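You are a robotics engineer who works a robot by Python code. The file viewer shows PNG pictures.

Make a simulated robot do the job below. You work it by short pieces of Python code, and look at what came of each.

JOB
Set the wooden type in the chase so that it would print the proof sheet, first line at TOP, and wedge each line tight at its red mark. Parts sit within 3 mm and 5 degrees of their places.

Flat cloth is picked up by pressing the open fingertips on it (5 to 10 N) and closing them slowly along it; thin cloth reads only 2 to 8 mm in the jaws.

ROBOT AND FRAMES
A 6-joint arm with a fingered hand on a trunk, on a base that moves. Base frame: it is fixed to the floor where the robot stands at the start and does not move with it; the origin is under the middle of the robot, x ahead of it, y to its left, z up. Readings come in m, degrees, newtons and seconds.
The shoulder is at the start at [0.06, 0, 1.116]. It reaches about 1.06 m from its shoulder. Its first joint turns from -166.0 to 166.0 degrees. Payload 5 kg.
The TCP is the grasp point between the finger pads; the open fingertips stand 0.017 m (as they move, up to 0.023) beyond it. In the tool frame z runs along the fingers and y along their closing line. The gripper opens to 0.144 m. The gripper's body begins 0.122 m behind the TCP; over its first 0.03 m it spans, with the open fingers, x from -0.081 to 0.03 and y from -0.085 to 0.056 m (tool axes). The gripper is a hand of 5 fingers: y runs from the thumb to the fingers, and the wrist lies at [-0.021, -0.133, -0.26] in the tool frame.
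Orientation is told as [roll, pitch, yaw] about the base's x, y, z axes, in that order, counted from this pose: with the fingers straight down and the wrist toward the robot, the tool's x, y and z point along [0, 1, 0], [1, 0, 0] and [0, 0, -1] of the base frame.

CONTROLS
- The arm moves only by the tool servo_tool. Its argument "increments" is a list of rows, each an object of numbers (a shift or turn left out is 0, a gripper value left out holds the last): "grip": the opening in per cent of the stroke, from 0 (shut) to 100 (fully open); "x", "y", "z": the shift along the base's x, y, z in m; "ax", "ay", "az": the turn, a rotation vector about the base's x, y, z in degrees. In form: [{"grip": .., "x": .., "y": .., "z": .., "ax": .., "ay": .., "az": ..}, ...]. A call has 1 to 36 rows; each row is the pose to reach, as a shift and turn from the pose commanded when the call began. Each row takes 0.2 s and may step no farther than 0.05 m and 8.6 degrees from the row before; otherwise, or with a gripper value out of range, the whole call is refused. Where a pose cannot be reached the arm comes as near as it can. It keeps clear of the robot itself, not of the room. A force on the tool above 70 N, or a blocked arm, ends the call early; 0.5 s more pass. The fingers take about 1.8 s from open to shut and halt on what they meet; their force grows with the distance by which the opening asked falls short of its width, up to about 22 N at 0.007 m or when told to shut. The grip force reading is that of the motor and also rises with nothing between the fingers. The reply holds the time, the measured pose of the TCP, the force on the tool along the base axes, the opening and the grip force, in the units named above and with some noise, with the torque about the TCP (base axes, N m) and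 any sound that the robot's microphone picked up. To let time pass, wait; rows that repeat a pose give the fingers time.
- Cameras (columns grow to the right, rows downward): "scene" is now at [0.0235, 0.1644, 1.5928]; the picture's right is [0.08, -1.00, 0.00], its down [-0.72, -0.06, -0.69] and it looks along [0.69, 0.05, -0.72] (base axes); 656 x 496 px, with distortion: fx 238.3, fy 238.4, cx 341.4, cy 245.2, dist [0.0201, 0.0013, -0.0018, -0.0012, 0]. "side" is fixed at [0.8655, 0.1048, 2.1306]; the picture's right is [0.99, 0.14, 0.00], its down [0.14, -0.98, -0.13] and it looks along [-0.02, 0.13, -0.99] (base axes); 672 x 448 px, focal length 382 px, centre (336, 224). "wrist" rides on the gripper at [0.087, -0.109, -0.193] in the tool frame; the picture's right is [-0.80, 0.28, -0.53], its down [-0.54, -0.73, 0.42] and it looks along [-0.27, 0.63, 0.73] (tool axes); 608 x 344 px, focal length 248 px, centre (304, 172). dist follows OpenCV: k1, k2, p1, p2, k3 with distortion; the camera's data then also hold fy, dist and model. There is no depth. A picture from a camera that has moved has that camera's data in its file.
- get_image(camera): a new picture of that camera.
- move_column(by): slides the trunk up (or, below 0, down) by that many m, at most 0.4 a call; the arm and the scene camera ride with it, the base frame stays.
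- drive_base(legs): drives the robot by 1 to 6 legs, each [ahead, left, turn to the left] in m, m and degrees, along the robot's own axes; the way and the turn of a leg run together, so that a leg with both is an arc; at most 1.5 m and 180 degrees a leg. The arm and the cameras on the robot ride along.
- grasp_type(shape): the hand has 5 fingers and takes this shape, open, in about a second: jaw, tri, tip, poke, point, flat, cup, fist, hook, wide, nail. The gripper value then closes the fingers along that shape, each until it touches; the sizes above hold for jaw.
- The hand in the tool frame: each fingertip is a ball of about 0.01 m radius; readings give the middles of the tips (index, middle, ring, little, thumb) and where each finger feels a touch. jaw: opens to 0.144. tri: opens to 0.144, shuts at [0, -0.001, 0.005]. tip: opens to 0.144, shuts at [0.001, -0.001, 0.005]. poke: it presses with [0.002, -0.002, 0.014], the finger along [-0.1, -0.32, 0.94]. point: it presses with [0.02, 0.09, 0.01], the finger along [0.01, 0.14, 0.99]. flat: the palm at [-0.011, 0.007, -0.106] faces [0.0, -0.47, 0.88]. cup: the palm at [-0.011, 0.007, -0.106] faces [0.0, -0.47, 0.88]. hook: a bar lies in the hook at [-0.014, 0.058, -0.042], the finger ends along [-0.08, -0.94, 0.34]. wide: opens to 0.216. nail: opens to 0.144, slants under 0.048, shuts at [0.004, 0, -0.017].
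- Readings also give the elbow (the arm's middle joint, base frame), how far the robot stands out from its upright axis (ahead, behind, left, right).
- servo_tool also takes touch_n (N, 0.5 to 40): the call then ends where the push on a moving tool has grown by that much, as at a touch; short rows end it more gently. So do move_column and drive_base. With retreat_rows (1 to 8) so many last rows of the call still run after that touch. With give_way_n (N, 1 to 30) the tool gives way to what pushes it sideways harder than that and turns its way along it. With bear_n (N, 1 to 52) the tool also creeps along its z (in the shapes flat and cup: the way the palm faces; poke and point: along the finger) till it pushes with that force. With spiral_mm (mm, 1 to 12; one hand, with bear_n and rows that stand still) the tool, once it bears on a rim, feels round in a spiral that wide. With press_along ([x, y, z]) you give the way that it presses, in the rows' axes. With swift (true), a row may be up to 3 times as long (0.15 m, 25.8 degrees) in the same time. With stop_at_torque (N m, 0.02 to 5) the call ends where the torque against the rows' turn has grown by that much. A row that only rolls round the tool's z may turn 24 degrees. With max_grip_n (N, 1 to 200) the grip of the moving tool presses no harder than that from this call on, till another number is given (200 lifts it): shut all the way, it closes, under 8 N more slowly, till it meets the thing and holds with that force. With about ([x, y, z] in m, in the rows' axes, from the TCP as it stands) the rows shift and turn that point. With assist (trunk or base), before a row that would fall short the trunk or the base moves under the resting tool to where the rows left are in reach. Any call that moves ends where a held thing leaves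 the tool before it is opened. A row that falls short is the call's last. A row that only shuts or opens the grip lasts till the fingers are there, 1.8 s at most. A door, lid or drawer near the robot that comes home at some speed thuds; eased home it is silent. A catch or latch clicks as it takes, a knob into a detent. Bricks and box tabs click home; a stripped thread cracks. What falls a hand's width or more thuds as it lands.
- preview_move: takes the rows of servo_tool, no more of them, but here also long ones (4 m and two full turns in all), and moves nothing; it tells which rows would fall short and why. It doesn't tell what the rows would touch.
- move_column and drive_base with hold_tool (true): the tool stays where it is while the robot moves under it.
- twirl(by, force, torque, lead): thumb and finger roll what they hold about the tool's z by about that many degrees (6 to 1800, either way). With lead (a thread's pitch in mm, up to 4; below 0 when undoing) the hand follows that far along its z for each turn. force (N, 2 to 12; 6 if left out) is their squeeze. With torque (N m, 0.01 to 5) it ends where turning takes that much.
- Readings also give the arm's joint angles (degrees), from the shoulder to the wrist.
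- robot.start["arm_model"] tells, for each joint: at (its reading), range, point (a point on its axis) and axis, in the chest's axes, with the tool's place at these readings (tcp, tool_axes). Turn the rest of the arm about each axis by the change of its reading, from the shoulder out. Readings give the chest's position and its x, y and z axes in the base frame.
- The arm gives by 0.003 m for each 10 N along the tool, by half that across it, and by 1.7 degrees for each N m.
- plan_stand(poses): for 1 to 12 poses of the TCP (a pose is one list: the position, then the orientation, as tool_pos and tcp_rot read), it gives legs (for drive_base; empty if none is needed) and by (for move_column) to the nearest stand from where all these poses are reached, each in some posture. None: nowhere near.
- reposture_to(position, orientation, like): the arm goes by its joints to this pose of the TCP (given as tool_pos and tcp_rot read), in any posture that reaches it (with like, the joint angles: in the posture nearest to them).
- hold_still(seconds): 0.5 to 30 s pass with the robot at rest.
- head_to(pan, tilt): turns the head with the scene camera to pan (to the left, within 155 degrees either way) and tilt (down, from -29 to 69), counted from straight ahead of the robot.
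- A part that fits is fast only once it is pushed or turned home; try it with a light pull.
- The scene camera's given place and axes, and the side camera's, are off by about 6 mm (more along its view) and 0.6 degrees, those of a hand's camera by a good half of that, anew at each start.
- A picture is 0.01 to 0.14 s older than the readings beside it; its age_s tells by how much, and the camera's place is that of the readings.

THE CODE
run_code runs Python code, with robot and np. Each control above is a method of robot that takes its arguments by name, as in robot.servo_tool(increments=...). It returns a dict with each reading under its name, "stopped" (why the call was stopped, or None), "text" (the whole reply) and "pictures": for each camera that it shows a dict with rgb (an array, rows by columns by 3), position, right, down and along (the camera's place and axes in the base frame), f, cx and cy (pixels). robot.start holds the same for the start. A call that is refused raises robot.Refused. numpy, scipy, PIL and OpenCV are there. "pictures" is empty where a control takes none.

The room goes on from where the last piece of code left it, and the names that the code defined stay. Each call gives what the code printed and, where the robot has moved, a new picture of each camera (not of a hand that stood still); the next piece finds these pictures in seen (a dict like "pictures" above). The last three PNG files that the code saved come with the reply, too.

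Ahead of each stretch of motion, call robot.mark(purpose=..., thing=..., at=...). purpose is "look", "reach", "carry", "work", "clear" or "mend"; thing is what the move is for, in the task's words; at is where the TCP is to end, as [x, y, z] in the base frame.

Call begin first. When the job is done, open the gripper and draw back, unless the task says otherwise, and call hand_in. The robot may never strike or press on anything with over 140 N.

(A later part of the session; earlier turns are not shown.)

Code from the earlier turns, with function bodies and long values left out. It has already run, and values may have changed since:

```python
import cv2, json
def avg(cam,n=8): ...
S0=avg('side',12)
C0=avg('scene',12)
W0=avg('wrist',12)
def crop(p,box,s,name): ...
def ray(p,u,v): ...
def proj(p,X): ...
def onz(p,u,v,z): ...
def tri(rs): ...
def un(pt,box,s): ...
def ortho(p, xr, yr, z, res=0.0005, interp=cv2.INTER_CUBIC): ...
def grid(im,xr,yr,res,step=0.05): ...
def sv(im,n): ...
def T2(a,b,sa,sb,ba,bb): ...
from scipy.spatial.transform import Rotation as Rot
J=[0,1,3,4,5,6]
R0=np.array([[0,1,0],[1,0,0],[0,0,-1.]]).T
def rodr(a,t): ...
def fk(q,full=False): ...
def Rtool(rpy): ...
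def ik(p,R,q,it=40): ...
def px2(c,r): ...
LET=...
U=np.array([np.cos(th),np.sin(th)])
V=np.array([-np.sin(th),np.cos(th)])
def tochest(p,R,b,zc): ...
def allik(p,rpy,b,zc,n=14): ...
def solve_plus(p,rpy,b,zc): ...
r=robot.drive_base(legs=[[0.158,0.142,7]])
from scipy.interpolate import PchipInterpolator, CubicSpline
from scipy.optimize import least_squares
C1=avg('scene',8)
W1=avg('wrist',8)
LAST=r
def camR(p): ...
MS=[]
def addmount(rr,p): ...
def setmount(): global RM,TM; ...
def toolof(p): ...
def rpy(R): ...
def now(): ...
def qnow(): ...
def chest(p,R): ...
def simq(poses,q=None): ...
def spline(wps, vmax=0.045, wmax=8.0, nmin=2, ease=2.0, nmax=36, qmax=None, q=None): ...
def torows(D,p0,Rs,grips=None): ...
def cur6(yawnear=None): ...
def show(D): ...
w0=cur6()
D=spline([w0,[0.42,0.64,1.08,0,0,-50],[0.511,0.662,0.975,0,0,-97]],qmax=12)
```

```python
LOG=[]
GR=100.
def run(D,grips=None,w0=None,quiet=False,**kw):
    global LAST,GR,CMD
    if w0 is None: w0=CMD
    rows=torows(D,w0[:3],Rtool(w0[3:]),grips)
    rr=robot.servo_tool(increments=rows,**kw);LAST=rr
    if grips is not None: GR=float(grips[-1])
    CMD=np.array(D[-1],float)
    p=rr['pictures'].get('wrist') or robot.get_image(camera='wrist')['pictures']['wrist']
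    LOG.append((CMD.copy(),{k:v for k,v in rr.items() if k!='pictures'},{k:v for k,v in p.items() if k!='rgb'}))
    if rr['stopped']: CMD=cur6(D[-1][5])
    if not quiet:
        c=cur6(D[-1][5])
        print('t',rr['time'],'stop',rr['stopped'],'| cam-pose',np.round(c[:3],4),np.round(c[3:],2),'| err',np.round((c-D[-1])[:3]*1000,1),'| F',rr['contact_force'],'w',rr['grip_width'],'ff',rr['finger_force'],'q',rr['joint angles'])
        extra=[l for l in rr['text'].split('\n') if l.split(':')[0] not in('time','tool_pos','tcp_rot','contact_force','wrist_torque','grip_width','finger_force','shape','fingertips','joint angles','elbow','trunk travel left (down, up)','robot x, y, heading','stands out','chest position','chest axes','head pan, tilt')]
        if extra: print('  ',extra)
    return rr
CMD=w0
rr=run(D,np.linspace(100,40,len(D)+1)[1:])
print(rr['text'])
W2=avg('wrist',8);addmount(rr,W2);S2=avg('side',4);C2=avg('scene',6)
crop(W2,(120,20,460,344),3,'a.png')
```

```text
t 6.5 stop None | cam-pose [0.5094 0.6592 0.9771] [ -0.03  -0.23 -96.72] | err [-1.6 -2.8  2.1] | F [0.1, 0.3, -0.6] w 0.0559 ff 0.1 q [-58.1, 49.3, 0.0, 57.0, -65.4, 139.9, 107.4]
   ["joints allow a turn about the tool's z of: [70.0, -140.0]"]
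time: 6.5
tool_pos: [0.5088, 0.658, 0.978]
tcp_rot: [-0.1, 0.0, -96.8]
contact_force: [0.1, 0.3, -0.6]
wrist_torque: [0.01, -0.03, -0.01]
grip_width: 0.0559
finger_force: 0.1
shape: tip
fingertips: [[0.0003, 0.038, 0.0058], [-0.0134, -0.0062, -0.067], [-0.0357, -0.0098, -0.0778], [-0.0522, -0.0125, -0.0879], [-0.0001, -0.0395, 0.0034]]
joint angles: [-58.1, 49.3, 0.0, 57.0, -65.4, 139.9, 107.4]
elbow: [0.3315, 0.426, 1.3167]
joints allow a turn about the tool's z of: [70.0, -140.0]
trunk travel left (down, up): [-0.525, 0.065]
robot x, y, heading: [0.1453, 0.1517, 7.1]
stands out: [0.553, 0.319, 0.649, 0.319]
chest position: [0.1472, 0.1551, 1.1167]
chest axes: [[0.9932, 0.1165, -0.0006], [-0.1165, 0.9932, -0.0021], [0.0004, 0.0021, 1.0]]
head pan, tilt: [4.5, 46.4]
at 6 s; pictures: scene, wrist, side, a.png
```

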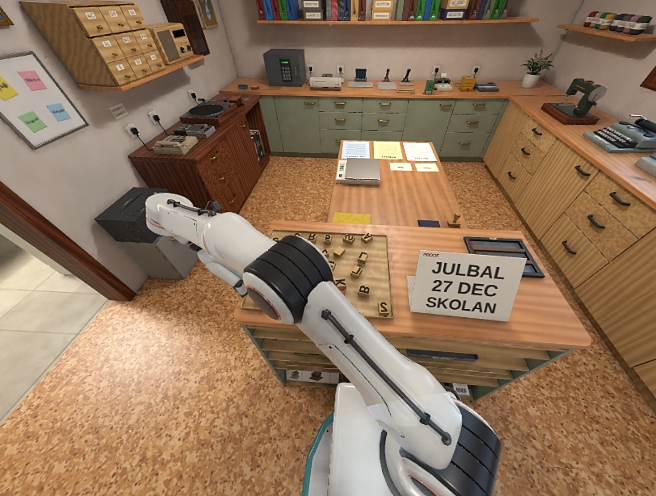

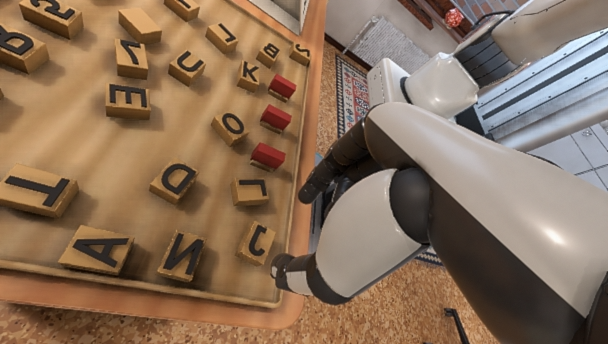

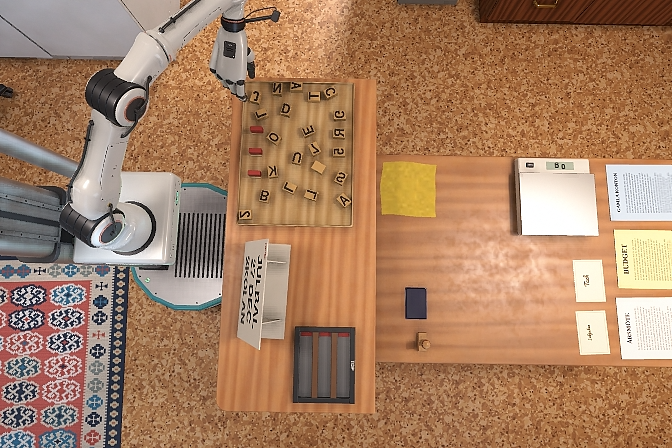

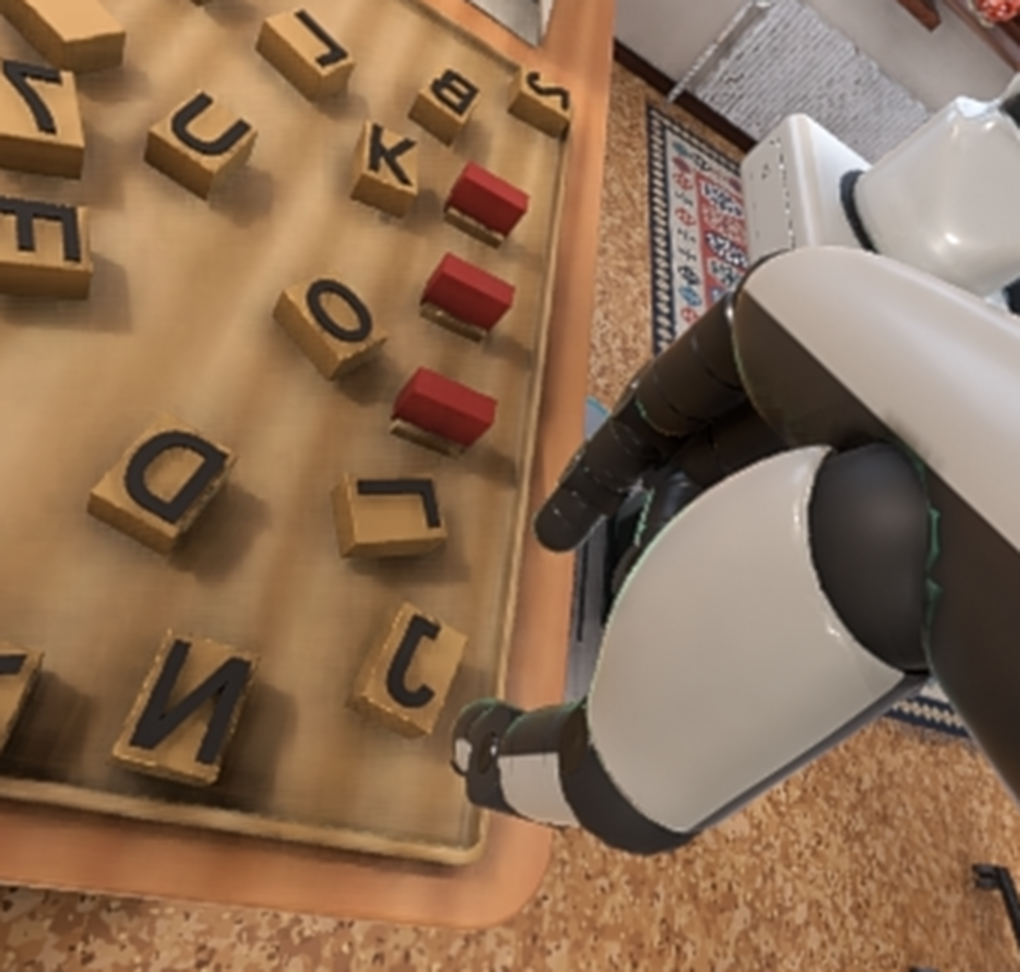

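```python
crop(W2,(140,150,310,310),7,'a.png')
crop(W2,(200,30,320,180),8,'b.png')
crop(W2,(0,0,210,290),4,'c.png')
```

```text
at 6 s; pictures: a.png, b.png, c.png
```

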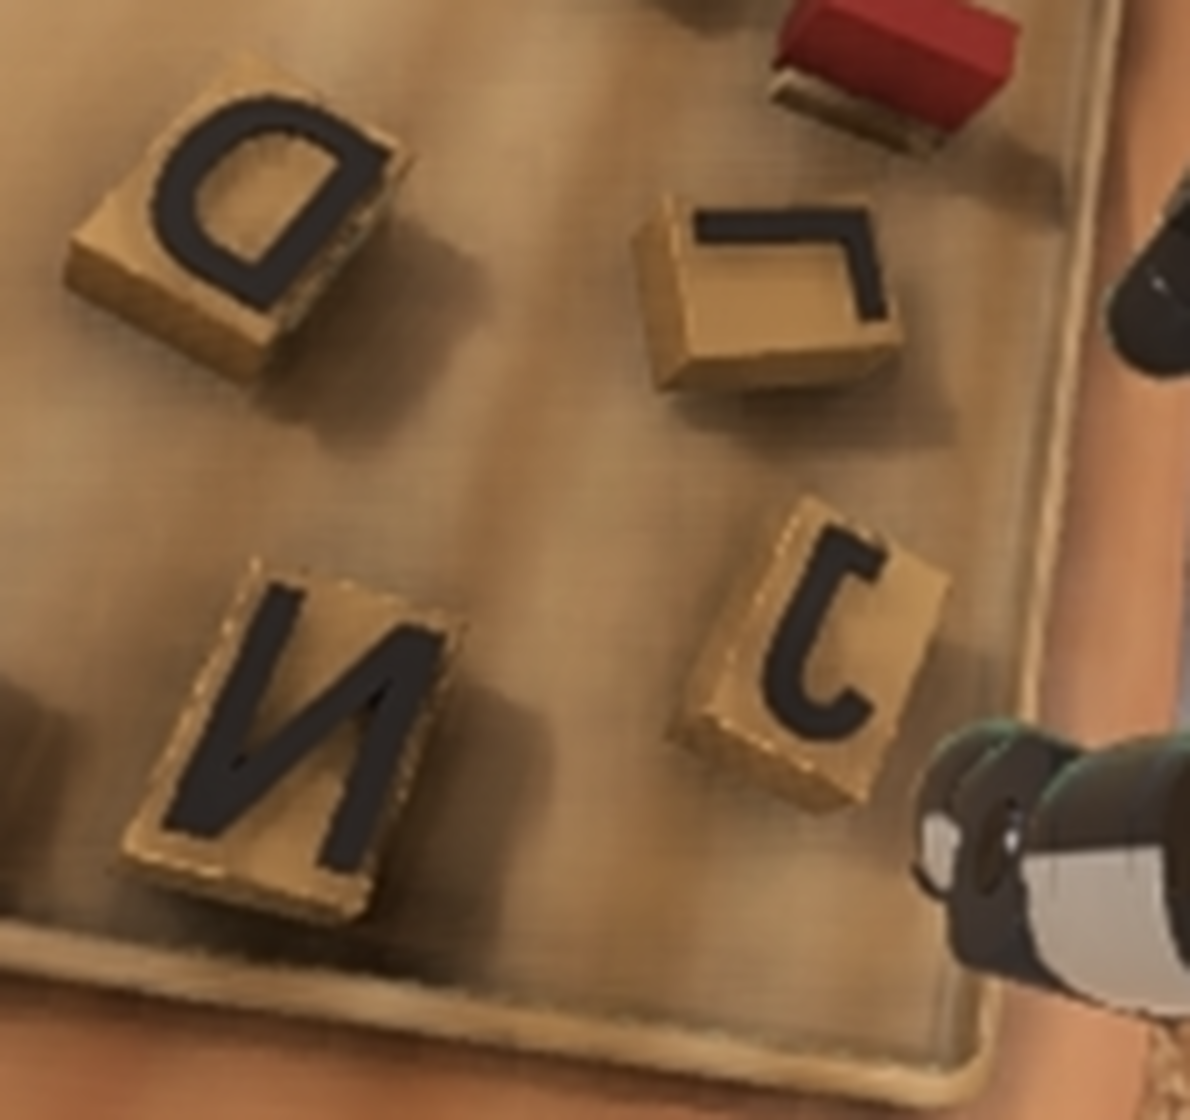

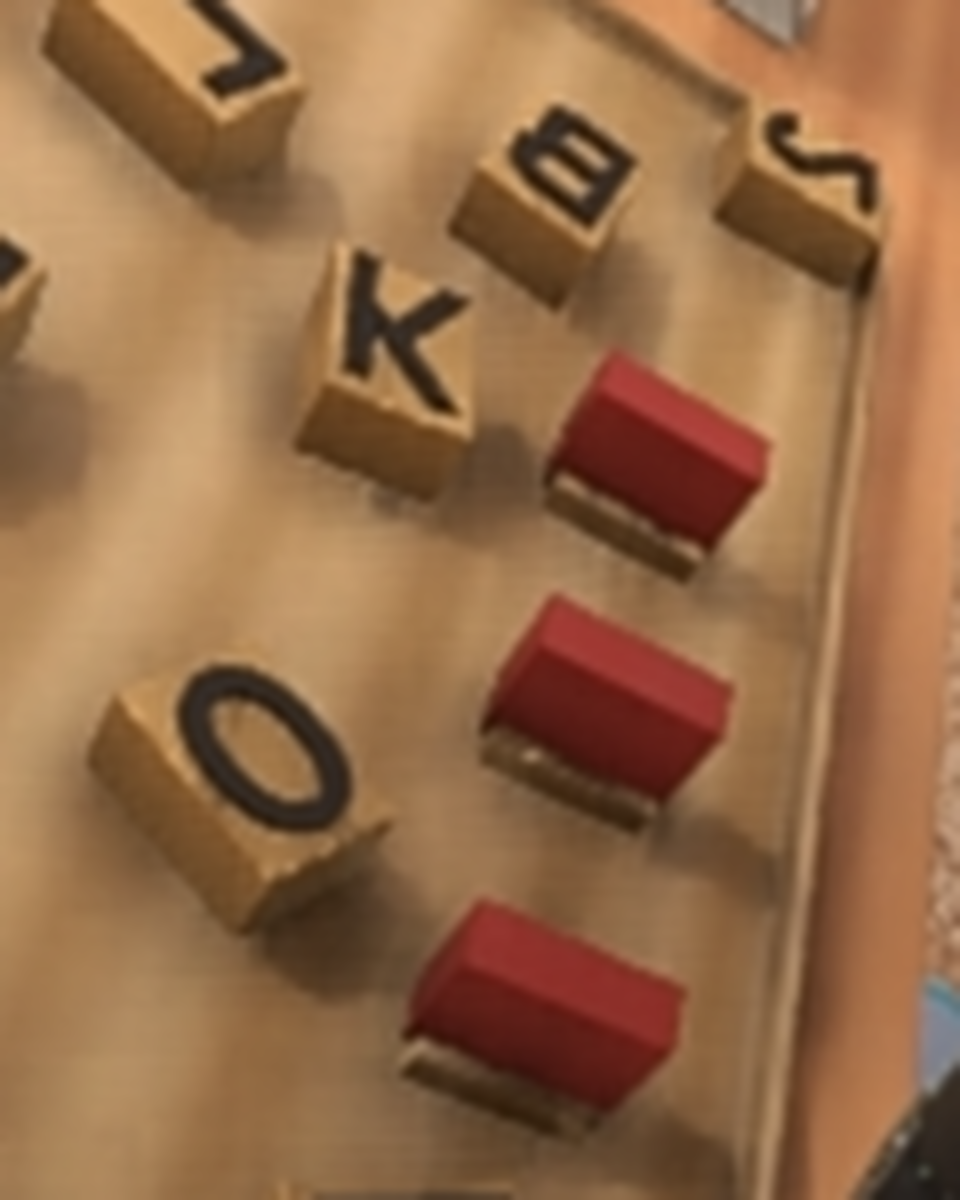

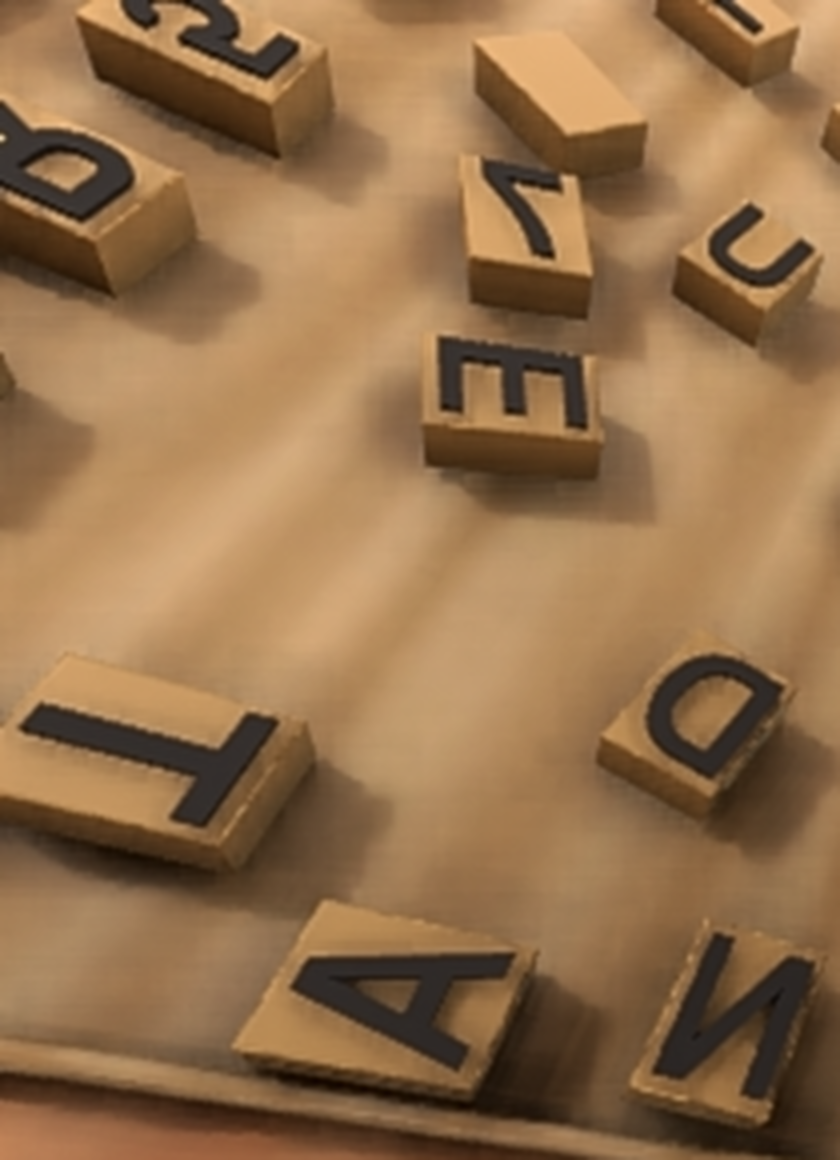

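```python
def adj(p,d):
    # d: 3 translation (camera axes, m), 3 rotation (camera axes, rad)
    R=camR(p);q=dict(p);q['position']=p['position']+R@d[:3];R=R@Rot.from_rotvec(d[3:6]).as_matrix()
    q['right'],q['down'],q['along']=R.T;return q
def patch(p,c,z,half=0.026,res=0.0004,yaw=0,interp=cv2.INTER_CUBIC):
    n=int(round(half/res));g=np.arange(n,-n-1,-1)*res
    A,B=np.meshgrid(g,g,indexing='ij');cs,sn=np.cos(np.radians(yaw)),np.sin(np.radians(yaw))
    X=c[0]+A*cs-B*sn;Y=c[1]+A*sn+B*cs
    uv=proj(p,np.stack([X.ravel(),Y.ravel(),np.full(X.size,z)],-1)).astype(np.float32)
    return cv2.remap(p['rgb'],uv[:,0].reshape(X.shape),uv[:,1].reshape(X.shape),interp),X,Y,A,B
def gcent(p,c,z,yaw,thr=0.6):
    c=np.array(c[:2],float)
    for it in range(8):
        im,X,Y,A,B=patch(p,c,z,0.03,0.0005,yaw);g=im[...,0].astype(float)
        m=(np.abs(A)<(0.026 if it<3 else 0.021))&(np.abs(B)<(0.022 if it<3 else 0.016))
        hi=np.percentile(g[m],85);lo=np.percentile(g[m],3)
        w=np.clip((lo+thr*(hi-lo)-g)/(0.3*(hi-lo)+1e-6),0,1)*m
        c=np.array([(w*X).sum(),(w*Y).sum()])/(w.sum()+1e-9)
    return c,patch(p,c,z,0.03,0.0005,yaw)[0]
LET['T']=(np.array([0.707,0.69]),187)
views={'S0':(S0,'s',0.908),'C0':(C0,'c',0.914),'C1':(C1,'c',0.914),'W0':(W0,'w',0.905),'W1':(W1,'w',0.905),'W2':(W2,'w',0.905)}
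names=['J','N','A1','T','L1','D','E','O','U','7','K','B','L2']
GO={};tiles=[]
for vn,(p,cam,z) in views.items():
    row=[]
    for k in names:
        c,im=gcent(p,LET[k][0],z,LET[k][1]);GO[vn,k]=proj(p,np.r_[c,z])[0]
        im=im.copy();cv2.circle(im,(60,60),2,(0,255,0),-1);row.append(im)
    tiles.append(np.hstack(row))
sv(np.vstack(tiles),'a.png')
```

```text
at 6 s; pictures: a.png
```

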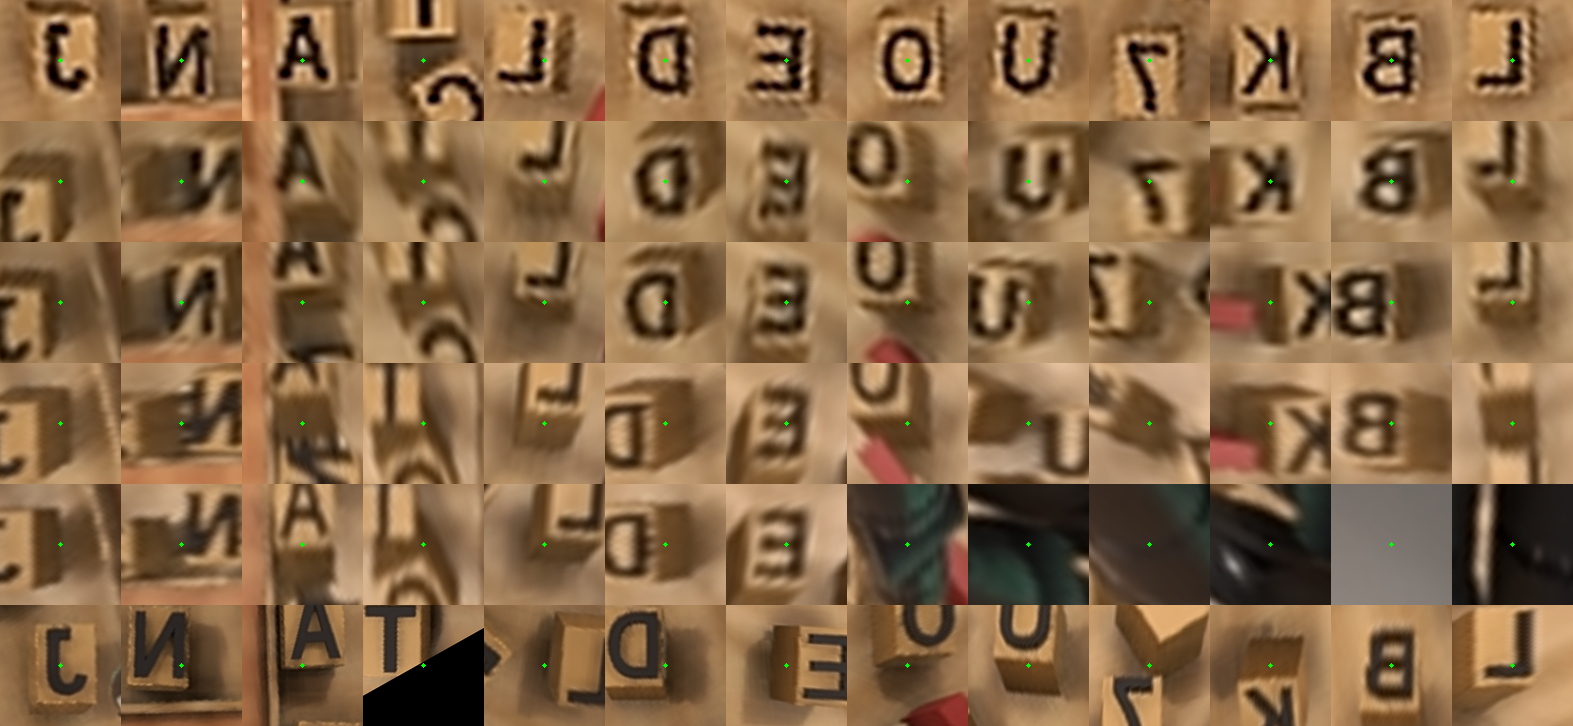

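```python
from scipy import ndimage as ndi
def gmask(im):
    f=im.astype(float);d=f[...,0]-f[...,2]
    return np.clip((40-d)/24,0,1)*np.clip((120-f[...,0])/30,0,1)
def gcomp(p,c,z,yaw,half=0.04,res=0.0004):
    im,X,Y,A,B=patch(p,c,z,half,res,yaw);w=gmask(im)*(im.sum(-1)>0)
    lab,n=ndi.label(w>0.5);best=None
    for i in range(1,n+1):
        m=lab==i;a=m.sum()*res*res
        if a<0.8e-4 or a>7e-4: continue
        d=np.hypot(A[m].mean(),B[m].mean())
        if best is None or d<best[0]: best=(d,m)
    m=ndi.binary_dilation(best[1],iterations=3);w=w*m
    return np.array([(w*X).sum(),(w*Y).sum()])/w.sum(),w,im
def match(p,c,z,yaw,T,sig,search=0.016,res=0.0004):
    h=(T.shape[0]-1)//2
    im=patch(p,c,z,h*res+search,res,yaw)[0].astype(np.float32)
    g=-(im[...,0]-0.0*im[...,2]);hp=lambda a:ndi.gaussian_filter(a,1)-ndi.gaussian_filter(a,8)
    Tb=hp(ndi.gaussian_filter(T.astype(np.float32),sig/res))
    s=cv2.matchTemplate(hp(g),Tb,cv2.TM_CCOEFF_NORMED);i,j=np.unravel_index(s.argmax(),s.shape);n=(s.shape[0]-1)/2
    a,b=(n-i)*res,(n-j)*res;cs,sn=np.cos(np.radians(yaw)),np.sin(np.radians(yaw))
    return np.array([c[0]+a*cs-b*sn,c[1]+a*sn+b*cs]),s.max()
names=['J','N','A1','L1','D','E','O','U','7','K','B']
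TPL={};GO={};tiles={v:[] for v in views}
for k in names:
    c,w,im=gcomp(W2,LET[k][0],0.908,LET[k][1]);c,w,im=gcomp(W2,c,0.908,LET[k][1],0.026);TPL[k]=w
    for vn,(p,cam,z) in views.items():
        if vn=='W2': cc,sc,z=c,1,0.908
        else: cc,sc=match(p,LET[k][0],z,LET[k][1],w,0.0012)
        if sc>0.5: GO[vn,k]=proj(p,np.r_[cc,z])[0]
        im=patch(p,cc,z,0.026,0.0004,LET[k][1])[0].copy();cv2.putText(im,'%.2f'%sc,(0,10),0,.4,(0,255,0));im[cv2.Canny((w*255).astype(np.uint8),100,200)>0]=(0,255,0);tiles[vn].append(im)
sv(np.vstack([np.hstack(t) for t in tiles.values()]),'a.png')
```

```text
Traceback (most recent call last):
  File "code16", line 27, in <module>
    c,w,im=gcomp(W2,LET[k][0],0.908,LET[k][1]);c,w,im=gcomp(W2,c,0.908,LET[k][1],0.026);TPL[k]=w
           ~~~~~^^^^^^^^^^^^^^^^^^^^^^^^^^^^^^
  File "code16", line 14, in gcomp
    m=ndi.binary_dilation(best[1],iterations=3);w=w*m
                          ~~~~^^^
TypeError: 'NoneType' object is not subscriptable
at 6 s; pictures: none, as the robot has not moved
```

```python
print(k); print(W2['rgb'][35:60:2,262:280:2,0]); print((W2['rgb'][...,0].astype(int)-W2['rgb'][...,2])[35:60:2,262:280:2]); print(W2['rgb'][255,175],W2['rgb'][190,37],W2['rgb'][190,250],W2['rgb'][200,170])
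sv(cv2.resize((gmask(W2['rgb'])*255).astype(np.uint8)[:300,:330],None,fx=3,fy=3),'a.png')
```

```text
B
[[193 195 196 199 204 200 182 148 119]
 [195 198 202 207 207 201 195 182 166]
 [194 200 206 211 209 200 192 185 185]
 [195 201 208 214 208 199 190 186 184]
 [194 203 213 158 134 197 193 191 186]
 [195 207 202  61  55  65 173 193 184]
 [200 114  64  58 109 126  55 130 187]
 [193  67  64 108  51 119 174  59  98]
 [199 143  55 161 178  60  85  64 100]
 [126 198 120  50 131 183  71  67 189]
 [111 120 179 162  55  72  55 139 166]
 [104 111 113 150 182  82 103 161 181]
 [100 104 110 114 123 184 195 133 171]]
[[ 98  96  94  93  91  91  88  77  69]
 [ 97  96  95  94  92  93  93  89  82]
 [ 96  96  96  93  94  93  93  92  92]
 [ 95  95  99  99  93  94  94  93  94]
 [ 92  97 103  79  63  78  92  96  95]
 [ 92  94  79  35  24  43  69  89  95]
 [ 91  61  28  18  35  56  49  60  86]
 [ 93  45  24  46  44  57  63  37  54]
 [100  70  38  63  74  51  40  28  53]
 [ 88  92  67  45  61  63  27  36  81]
 [ 73  84  89  73  47  32  27  63  90]
 [ 68  72  80  89  81  54  57  81  88]
 [ 64  68  71  77  85  89  87  80  82]]
[56 44 32] [42 27 13] [163 119  70] [89 60 31]
at 6 s; pictures: a.png
```

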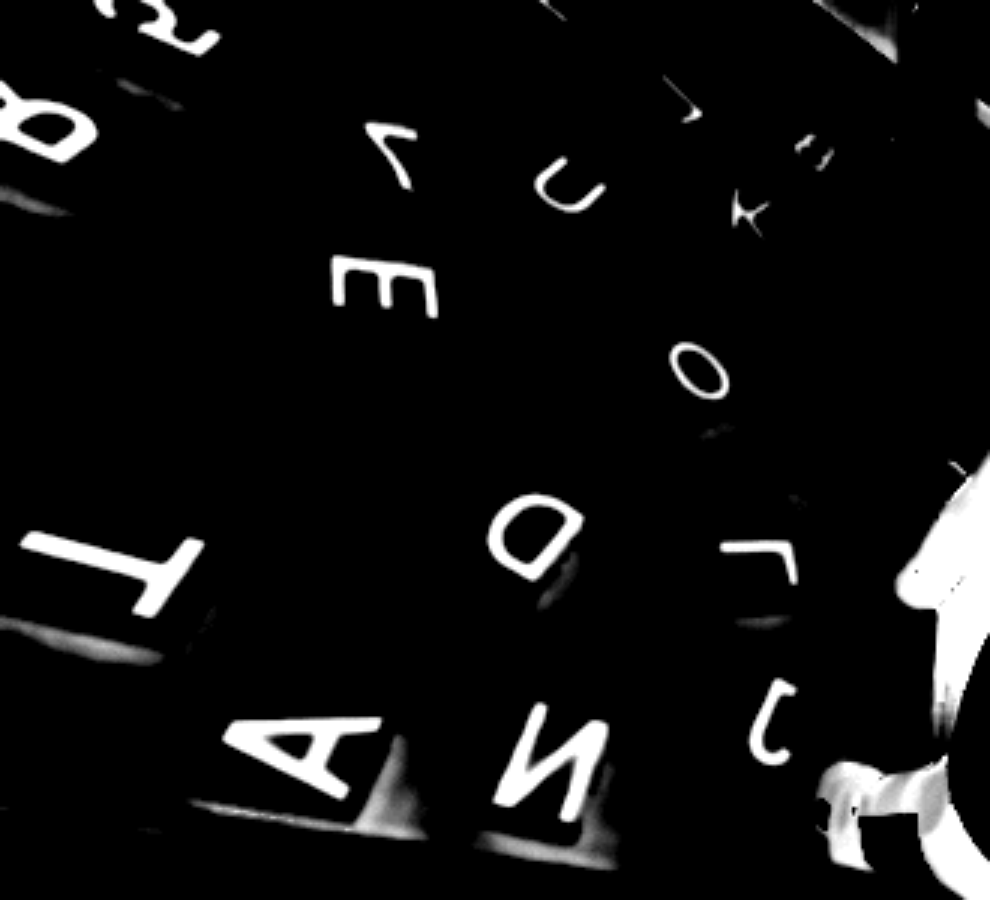

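```python
def lum(im): return im.astype(np.float32)@np.array([.299,.587,.114],np.float32)
def gcomp(p,c,z,yaw,half=0.04,res=0.0004,thr=None):
    im,X,Y,A,B=patch(p,c,z,half,res,yaw);g=lum(im)
    cen=(np.abs(A)<0.022)&(np.abs(B)<0.02)&(im.sum(-1)>0)
    hi=np.percentile(g[cen],85);lo=np.percentile(g[cen],4)
    w=np.clip((hi-g)/(hi-lo),0,1)
    lab,n=ndi.label(ndi.binary_opening((w>(thr or 0.72))&(im.sum(-1)>0),iterations=1));best=None
    for i in range(1,n+1):
        m=lab==i;a=m.sum()*res*res
        if a<0.8e-4 or a>7e-4: continue
        d=np.hypot(A[m].mean(),B[m].mean())
        if best is None or d<best[0]: best=(d,m)
    m=ndi.binary_dilation(best[1],iterations=2);w=np.clip((w-.25)/.5,0,1)*m
    mm=w>.5;a=(A[mm].max()+A[mm].min())/2;b=(B[mm].max()+B[mm].min())/2
    cs,sn=np.cos(np.radians(yaw)),np.sin(np.radians(yaw))
    return np.array([c[0]+a*cs-b*sn,c[1]+a*sn+b*cs]),w,im,(np.ptp(A[mm]),np.ptp(B[mm]))
names=['J','N','A1','L1','D','E','O','U','7','K','B']
TPL={};GO={};tiles={v:[] for v in views};big=[]
for k in names:
    c=LET[k][0]
    for it in range(2): c,w,im,sz=gcomp(W2,c,0.908,LET[k][1],0.04)
    _,w,im,sz=gcomp(W2,c,0.908,LET[k][1],0.026);TPL[k]=w;print(k,c,np.round(sz,4))
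    b=patch(W2,c,0.908,0.03,0.0002,LET[k][1])[0].copy()
    for t in range(0,301,25): b[t,::4]=(0,255,255);b[::4,t]=(0,255,255)
    big.append(b)
    for vn,(p,cam,z) in views.items():
        if vn=='W2': cc,sc,z=c,1,0.908
        else: cc,sc=match(p,LET[k][0],z,LET[k][1],w,0.0012)
        if sc>0.45: GO[vn,k]=proj(p,np.r_[cc,z])[0]
        im=patch(p,cc,z,0.026,0.0004,LET[k][1])[0].copy();cv2.putText(im,'%.2f'%sc,(0,10),0,.4,(0,255,0));im[cv2.Canny((w*255).astype(np.uint8),100,200)>0]=(0,255,0);tiles[vn].append(im)
sv(np.vstack([np.hstack(t) for t in tiles.values()]),'a.png')
big.append(big[0]*0);sv(np.vstack([np.hstack(big[i:i+4]) for i in (0,4,8)]),'b.png')
```

```text
J [0.5219 0.6635] [0.0336 0.02  ]
N [0.6322 0.7224] [0.0288 0.048 ]
A1 [0.6503 0.7181] [0.0336 0.0244]
L1 [0.5495 0.6056] [0.0344 0.0248]
Traceback (most recent call last):
  File "code18", line 22, in <module>
    for it in range(2): c,w,im,sz=gcomp(W2,c,0.908,LET[k][1],0.04)
                                  ~~~~~^^^^^^^^^^^^^^^^^^^^^^^^^^^
  File "code18", line 14, in gcomp
    m=ndi.binary_dilation(best[1],iterations=2);w=np.clip((w-.25)/.5,0,1)*m
                          ~~~~^^^
TypeError: 'NoneType' object is not subscriptable
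at 6 s; pictures: none, as the robot has not moved
```

```python
A7=lambda L:[un(p,(140,150),7) for p in L];A4=lambda L:[un(p,(0,0),4) for p in L];A8=lambda L:[un(p,(200,30),8) for p in L]
CK={'N':(A7([(255,560),(463,622),(362,912),(122,848)]),[]),
'D':(A7([(245,55),(412,155),(268,345),(68,240)]),A7([(63,285),(248,385)])),
'L1':(A7([(668,198),(868,193),(903,343),(690,360)]),A7([(633,240),(657,390)])),
'J':(A7([(810,497),(950,578),(862,803),(703,710)]),A7([(668,735),(825,815)])),
'E':(A4([(425,332),(597,355),(604,447),(422,425)]),A4([(426,465),(597,480)])),
'7':(A4([(460,155),(578,175),(593,278),(468,258)]),A4([(472,303),(586,319)])),
'sp':(A4([(474,41),(559,31),(647,121),(565,137)]),A4([(476,90),(570,176),(643,167)])),
'A1':(A4([(325,900),(537,950),(470,1090),(233,1047)]),[]),
'O':(A8([(118,694),(392,822),(268,878)]),A8([(88,760),(243,935)])),
'K':(A8([(338,240),(470,440),(325,383)]),A8([(295,445),(432,500)])),
'B':(A8([(478,166),(590,250)]),A8([(449,230),(558,310)]))}
def corners(c,yaw,Lh,Wd,z):
    cs,sn=np.cos(np.radians(yaw)),np.sin(np.radians(yaw))
    ab=np.array([[1,1],[1,-1],[-1,-1],[-1,1]])*[Lh/2,Wd/2]
    return np.c_[c[0]+ab[:,0]*cs-ab[:,1]*sn,c[1]+ab[:,0]*sn+ab[:,1]*cs,np.full(4,z)]
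ks=list(CK)
def resid(x,p,zt):
    out=[]
    for i,k in enumerate(ks):
        for pts,z in zip(CK[k],(zt,zt-x[2])):
            uv=proj(p,corners(x[3+3*i:5+3*i],x[5+3*i],x[0],x[1],z))
            for q in pts: d=uv-q;out+=list(d[np.argmin((d**2).sum(1))])
    return np.array(out)
x0=np.r_[.04,.03,.024,np.concatenate([np.r_[LET[k][0]+[.008,.002],LET[k][1]] for k in ks])]
s=least_squares(resid,x0,args=(W2,0.907));print(s.x[:3],np.std(s.fun))
B2={k:s.x[3+3*i:6+3*i] for i,k in enumerate(ks)}
names=[k for k in ks if k!='sp'];TPL={};GO={};tiles={v:[] for v in views}
for k in ks: print(k,B2[k],LET[k])
for k in names:
    c=B2[k][:2];im,X,Y,A,B=patch(W2,c,0.908,0.026,0.0004,B2[k][2]);g=lum(im);m=(np.abs(A)<s.x[0]/2-.0012)&(np.abs(B)<s.x[1]/2-.001)
    hi=np.percentile(g[m],80);lo=np.percentile(g[m],8);w=np.clip(((hi-g)/(hi-lo)-.2)/.6,0,1)*m;TPL[k]=w
    for vn,(p,cam,z) in views.items():
        if vn=='W2': cc,sc,z=c,1,0.908
        else: cc,sc=match(p,LET[k][0],z,B2[k][2],w,0.0012)
        if sc>0.45: GO[vn,k]=proj(p,np.r_[cc,z])[0]
        im=patch(p,cc,z,0.026,0.0004,B2[k][2])[0].copy();cv2.putText(im,'%.2f'%sc,(0,10),0,.4,(0,255,0));im[cv2.Canny((w*255).astype(np.uint8),100,200)>0]=(0,255,0);tiles[vn].append(im)
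sv(np.vstack([np.hstack(t) for t in tiles.values()]),'a.png')
```

```text
[0.0387 0.029  0.0174] 0.40272398603711324
N [  0.5892   0.702  -86.2806] (array([0.58 , 0.702]), -85)
D [  0.6294   0.6346 -97.064 ] (array([0.6208, 0.6328]), -98)
L1 [ 0.5504  0.6073 30.1599] (array([0.54  , 0.6048]), 35)
J [  0.5216   0.6643 -96.8202] (array([0.5112, 0.662 ]), -97)
E [ 0.7114  0.572  31.1028] (array([0.7048, 0.5668]), 35)
7 [  0.7409   0.515  -55.8552] (array([0.7352, 0.5092]), -55)
sp [  0.7627   0.4559 -22.0072] (array([0.7572, 0.448 ]), -20)
A1 [0.6504 0.7188 6.2052] (array([0.642 , 0.7188]), 5)
O [  0.6049   0.5333 -28.6208] (array([0.5952, 0.5288]), -30)
K [  0.6183   0.422  106.8561] (array([0.61 , 0.414]), 103)
B [  0.6072   0.3399 -93.2719] (array([0.5972, 0.3292]), -93)
at 6 s; pictures: a.png
```

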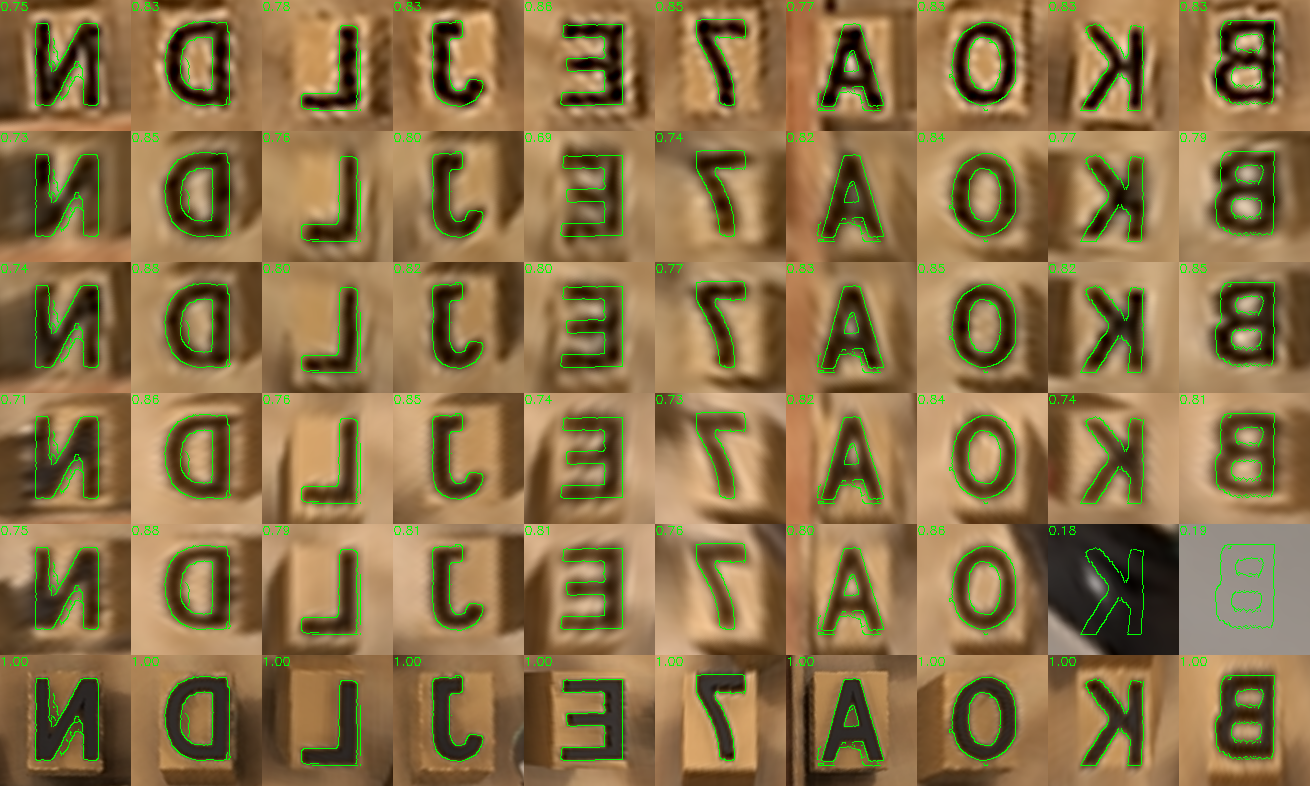

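```python
ci={'s':0,'c':6,'w':12}
def resB(x):
    out=[];ps={vn:adj(p,x[ci[c]:ci[c]+6]) for vn,(p,c,z) in views.items()}
    for (vn,k),uv in GO.items():
        i=names.index(k);sg={'s':.15,'c':.2,'w':.3}[views[vn][1]]
        out+=list((proj(ps[vn],np.r_[x[19+2*i:21+2*i],x[18]])[0]-uv)/sg)
    pri=np.r_[[.004,.004,.007],[.007]*3,[.004,.004,.007],[.007]*3,[.002,.002,.004],[.004]*3]
    return np.r_[out,x[:18]/pri]
x0=np.r_[np.zeros(18),.908,np.concatenate([B2[k][:2] for k in names])]
sb=least_squares(resB,x0,loss='soft_l1');x=sb.x;cov=np.linalg.inv(sb.jac.T@sb.jac);sd=np.sqrt(np.diag(cov))
print(np.std(sb.fun));print(x[:18].reshape(3,6));print(sd[:18].reshape(3,6));print('z',x[18],sd[18])
for i,k in enumerate(names): print(k,x[19+2*i:21+2*i],sd[19+2*i:21+2*i])
DS,DC,DW=x[:6],x[6:12],x[12:18]
# fingertip overlay
def drawtips(p,rr,s=8,box=(255,165,345,305)):
    t,R=toolof(p);pa=adj(p,DW);x0,y0,x1,y1=box
    im=cv2.resize(np.ascontiguousarray(p['rgb'][y0:y1,x0:x1]),None,fx=s,fy=s,interpolation=cv2.INTER_LANCZOS4)
    for pp,col in((p,(255,0,0)),(pa,(0,255,0))):
      for f in (rr['fingertips'][0],rr['fingertips'][4]):
        X=t+R@np.array(f);uv=proj(pp,X)[0];rad=0.01*p['f']/((X-pp['position'])@pp['along'])
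        cv2.circle(im,(int((uv[0]-x0+.5)*s),int((uv[1]-y0+.5)*s)),int(rad*s),col,1)
    return im
sv(drawtips(W2,LAST),'a.png')
```

```text
0.41583419637327224
[[ 0.0017  0.0012  0.0049 -0.0016  0.0033 -0.0006]
 [ 0.0031  0.0021 -0.005  -0.0018 -0.0001  0.0036]
 [ 0.0015  0.0009 -0.0007  0.0026  0.005   0.0017]]
[[0.0039 0.0035 0.0041 0.0029 0.0031 0.0021]
 [0.0024 0.003  0.0027 0.003  0.0028 0.0016]
 [0.0018 0.0014 0.0021 0.0018 0.002  0.0015]]
z 0.9045207910194707 0.002909982683530413
N [0.5867 0.7004] [0.0007 0.0006]
D [0.6276 0.6317] [0.0007 0.0006]
L1 [0.5468 0.6042] [0.0006 0.0006]
J [0.5176 0.6621] [0.0006 0.0005]
E [0.711  0.5676] [0.0007 0.0007]
7 [0.7411 0.5092] [0.0007 0.0008]
A1 [0.6492 0.7174] [0.0008 0.0006]
O [0.6023 0.5281] [0.0006 0.0006]
K [0.6156 0.4141] [0.0006 0.0007]
B [0.6043 0.3292] [0.0006 0.0008]
at 6 s; pictures: a.png
```

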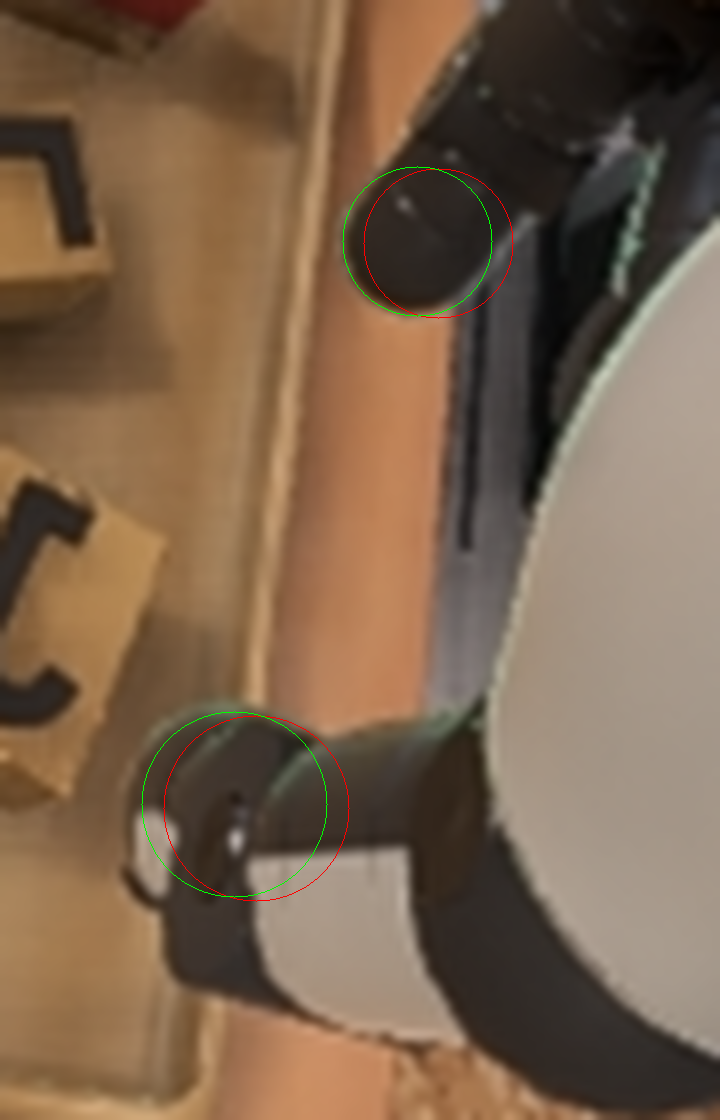

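```python
def goto(wps,g=None,vmax=0.045,wmax=8.0,nmin=2,ease=2.0,qmax=None,comp=True,dry=False,**kw):
    # wps are wanted real poses; the last seen offset between commanded and real pose is taken out
    c=cur6(CMD[5]);off=(c-CMD) if comp else np.zeros(6)
    W=[CMD]+[np.array(w,float)-off for w in wps]
    D=spline(W,vmax,wmax,nmin,ease,qmax=qmax)
    gr=None
    if g is not None: gr=np.linspace(GR,g,len(D)+1)[1:]
    if dry: show(D);print(robot.preview_move(increments=torows(D,CMD[:3],Rtool(CMD[3:])))['text']);return D
    return run(D,gr,**kw)
rr=goto([[0.5176,0.6621,0.925,0,-2,-96.8]],g=36,vmax=0.025)
W3=avg('wrist',8);addmount(rr,W3)
print(rr['fingertips'])
sv(drawtips(W3,rr,7,(220,150,350,305)),'a.png')
```

```text
t 7.9 stop None | cam-pose [0.5171 0.6621 0.9243] [  0.2   -1.87 -97.32] | err [-2.1 -2.8  1.5] | F [-0.1, 0.0, 0.0] w 0.0518 ff 0.0 q [-57.7, 55.5, 0.0, 54.2, -63.3, 136.4, 110.8]
   ["joints allow a turn about the tool's z of: [60.0, -140.0]"]
[[0.0001, 0.0347, 0.0057], [-0.0134, -0.0062, -0.067], [-0.0357, -0.0098, -0.0778], [-0.0517, -0.0104, -0.0886], [-0.0001, -0.0362, 0.0036]]
at 8 s; pictures: scene, wrist, side, a.png
```

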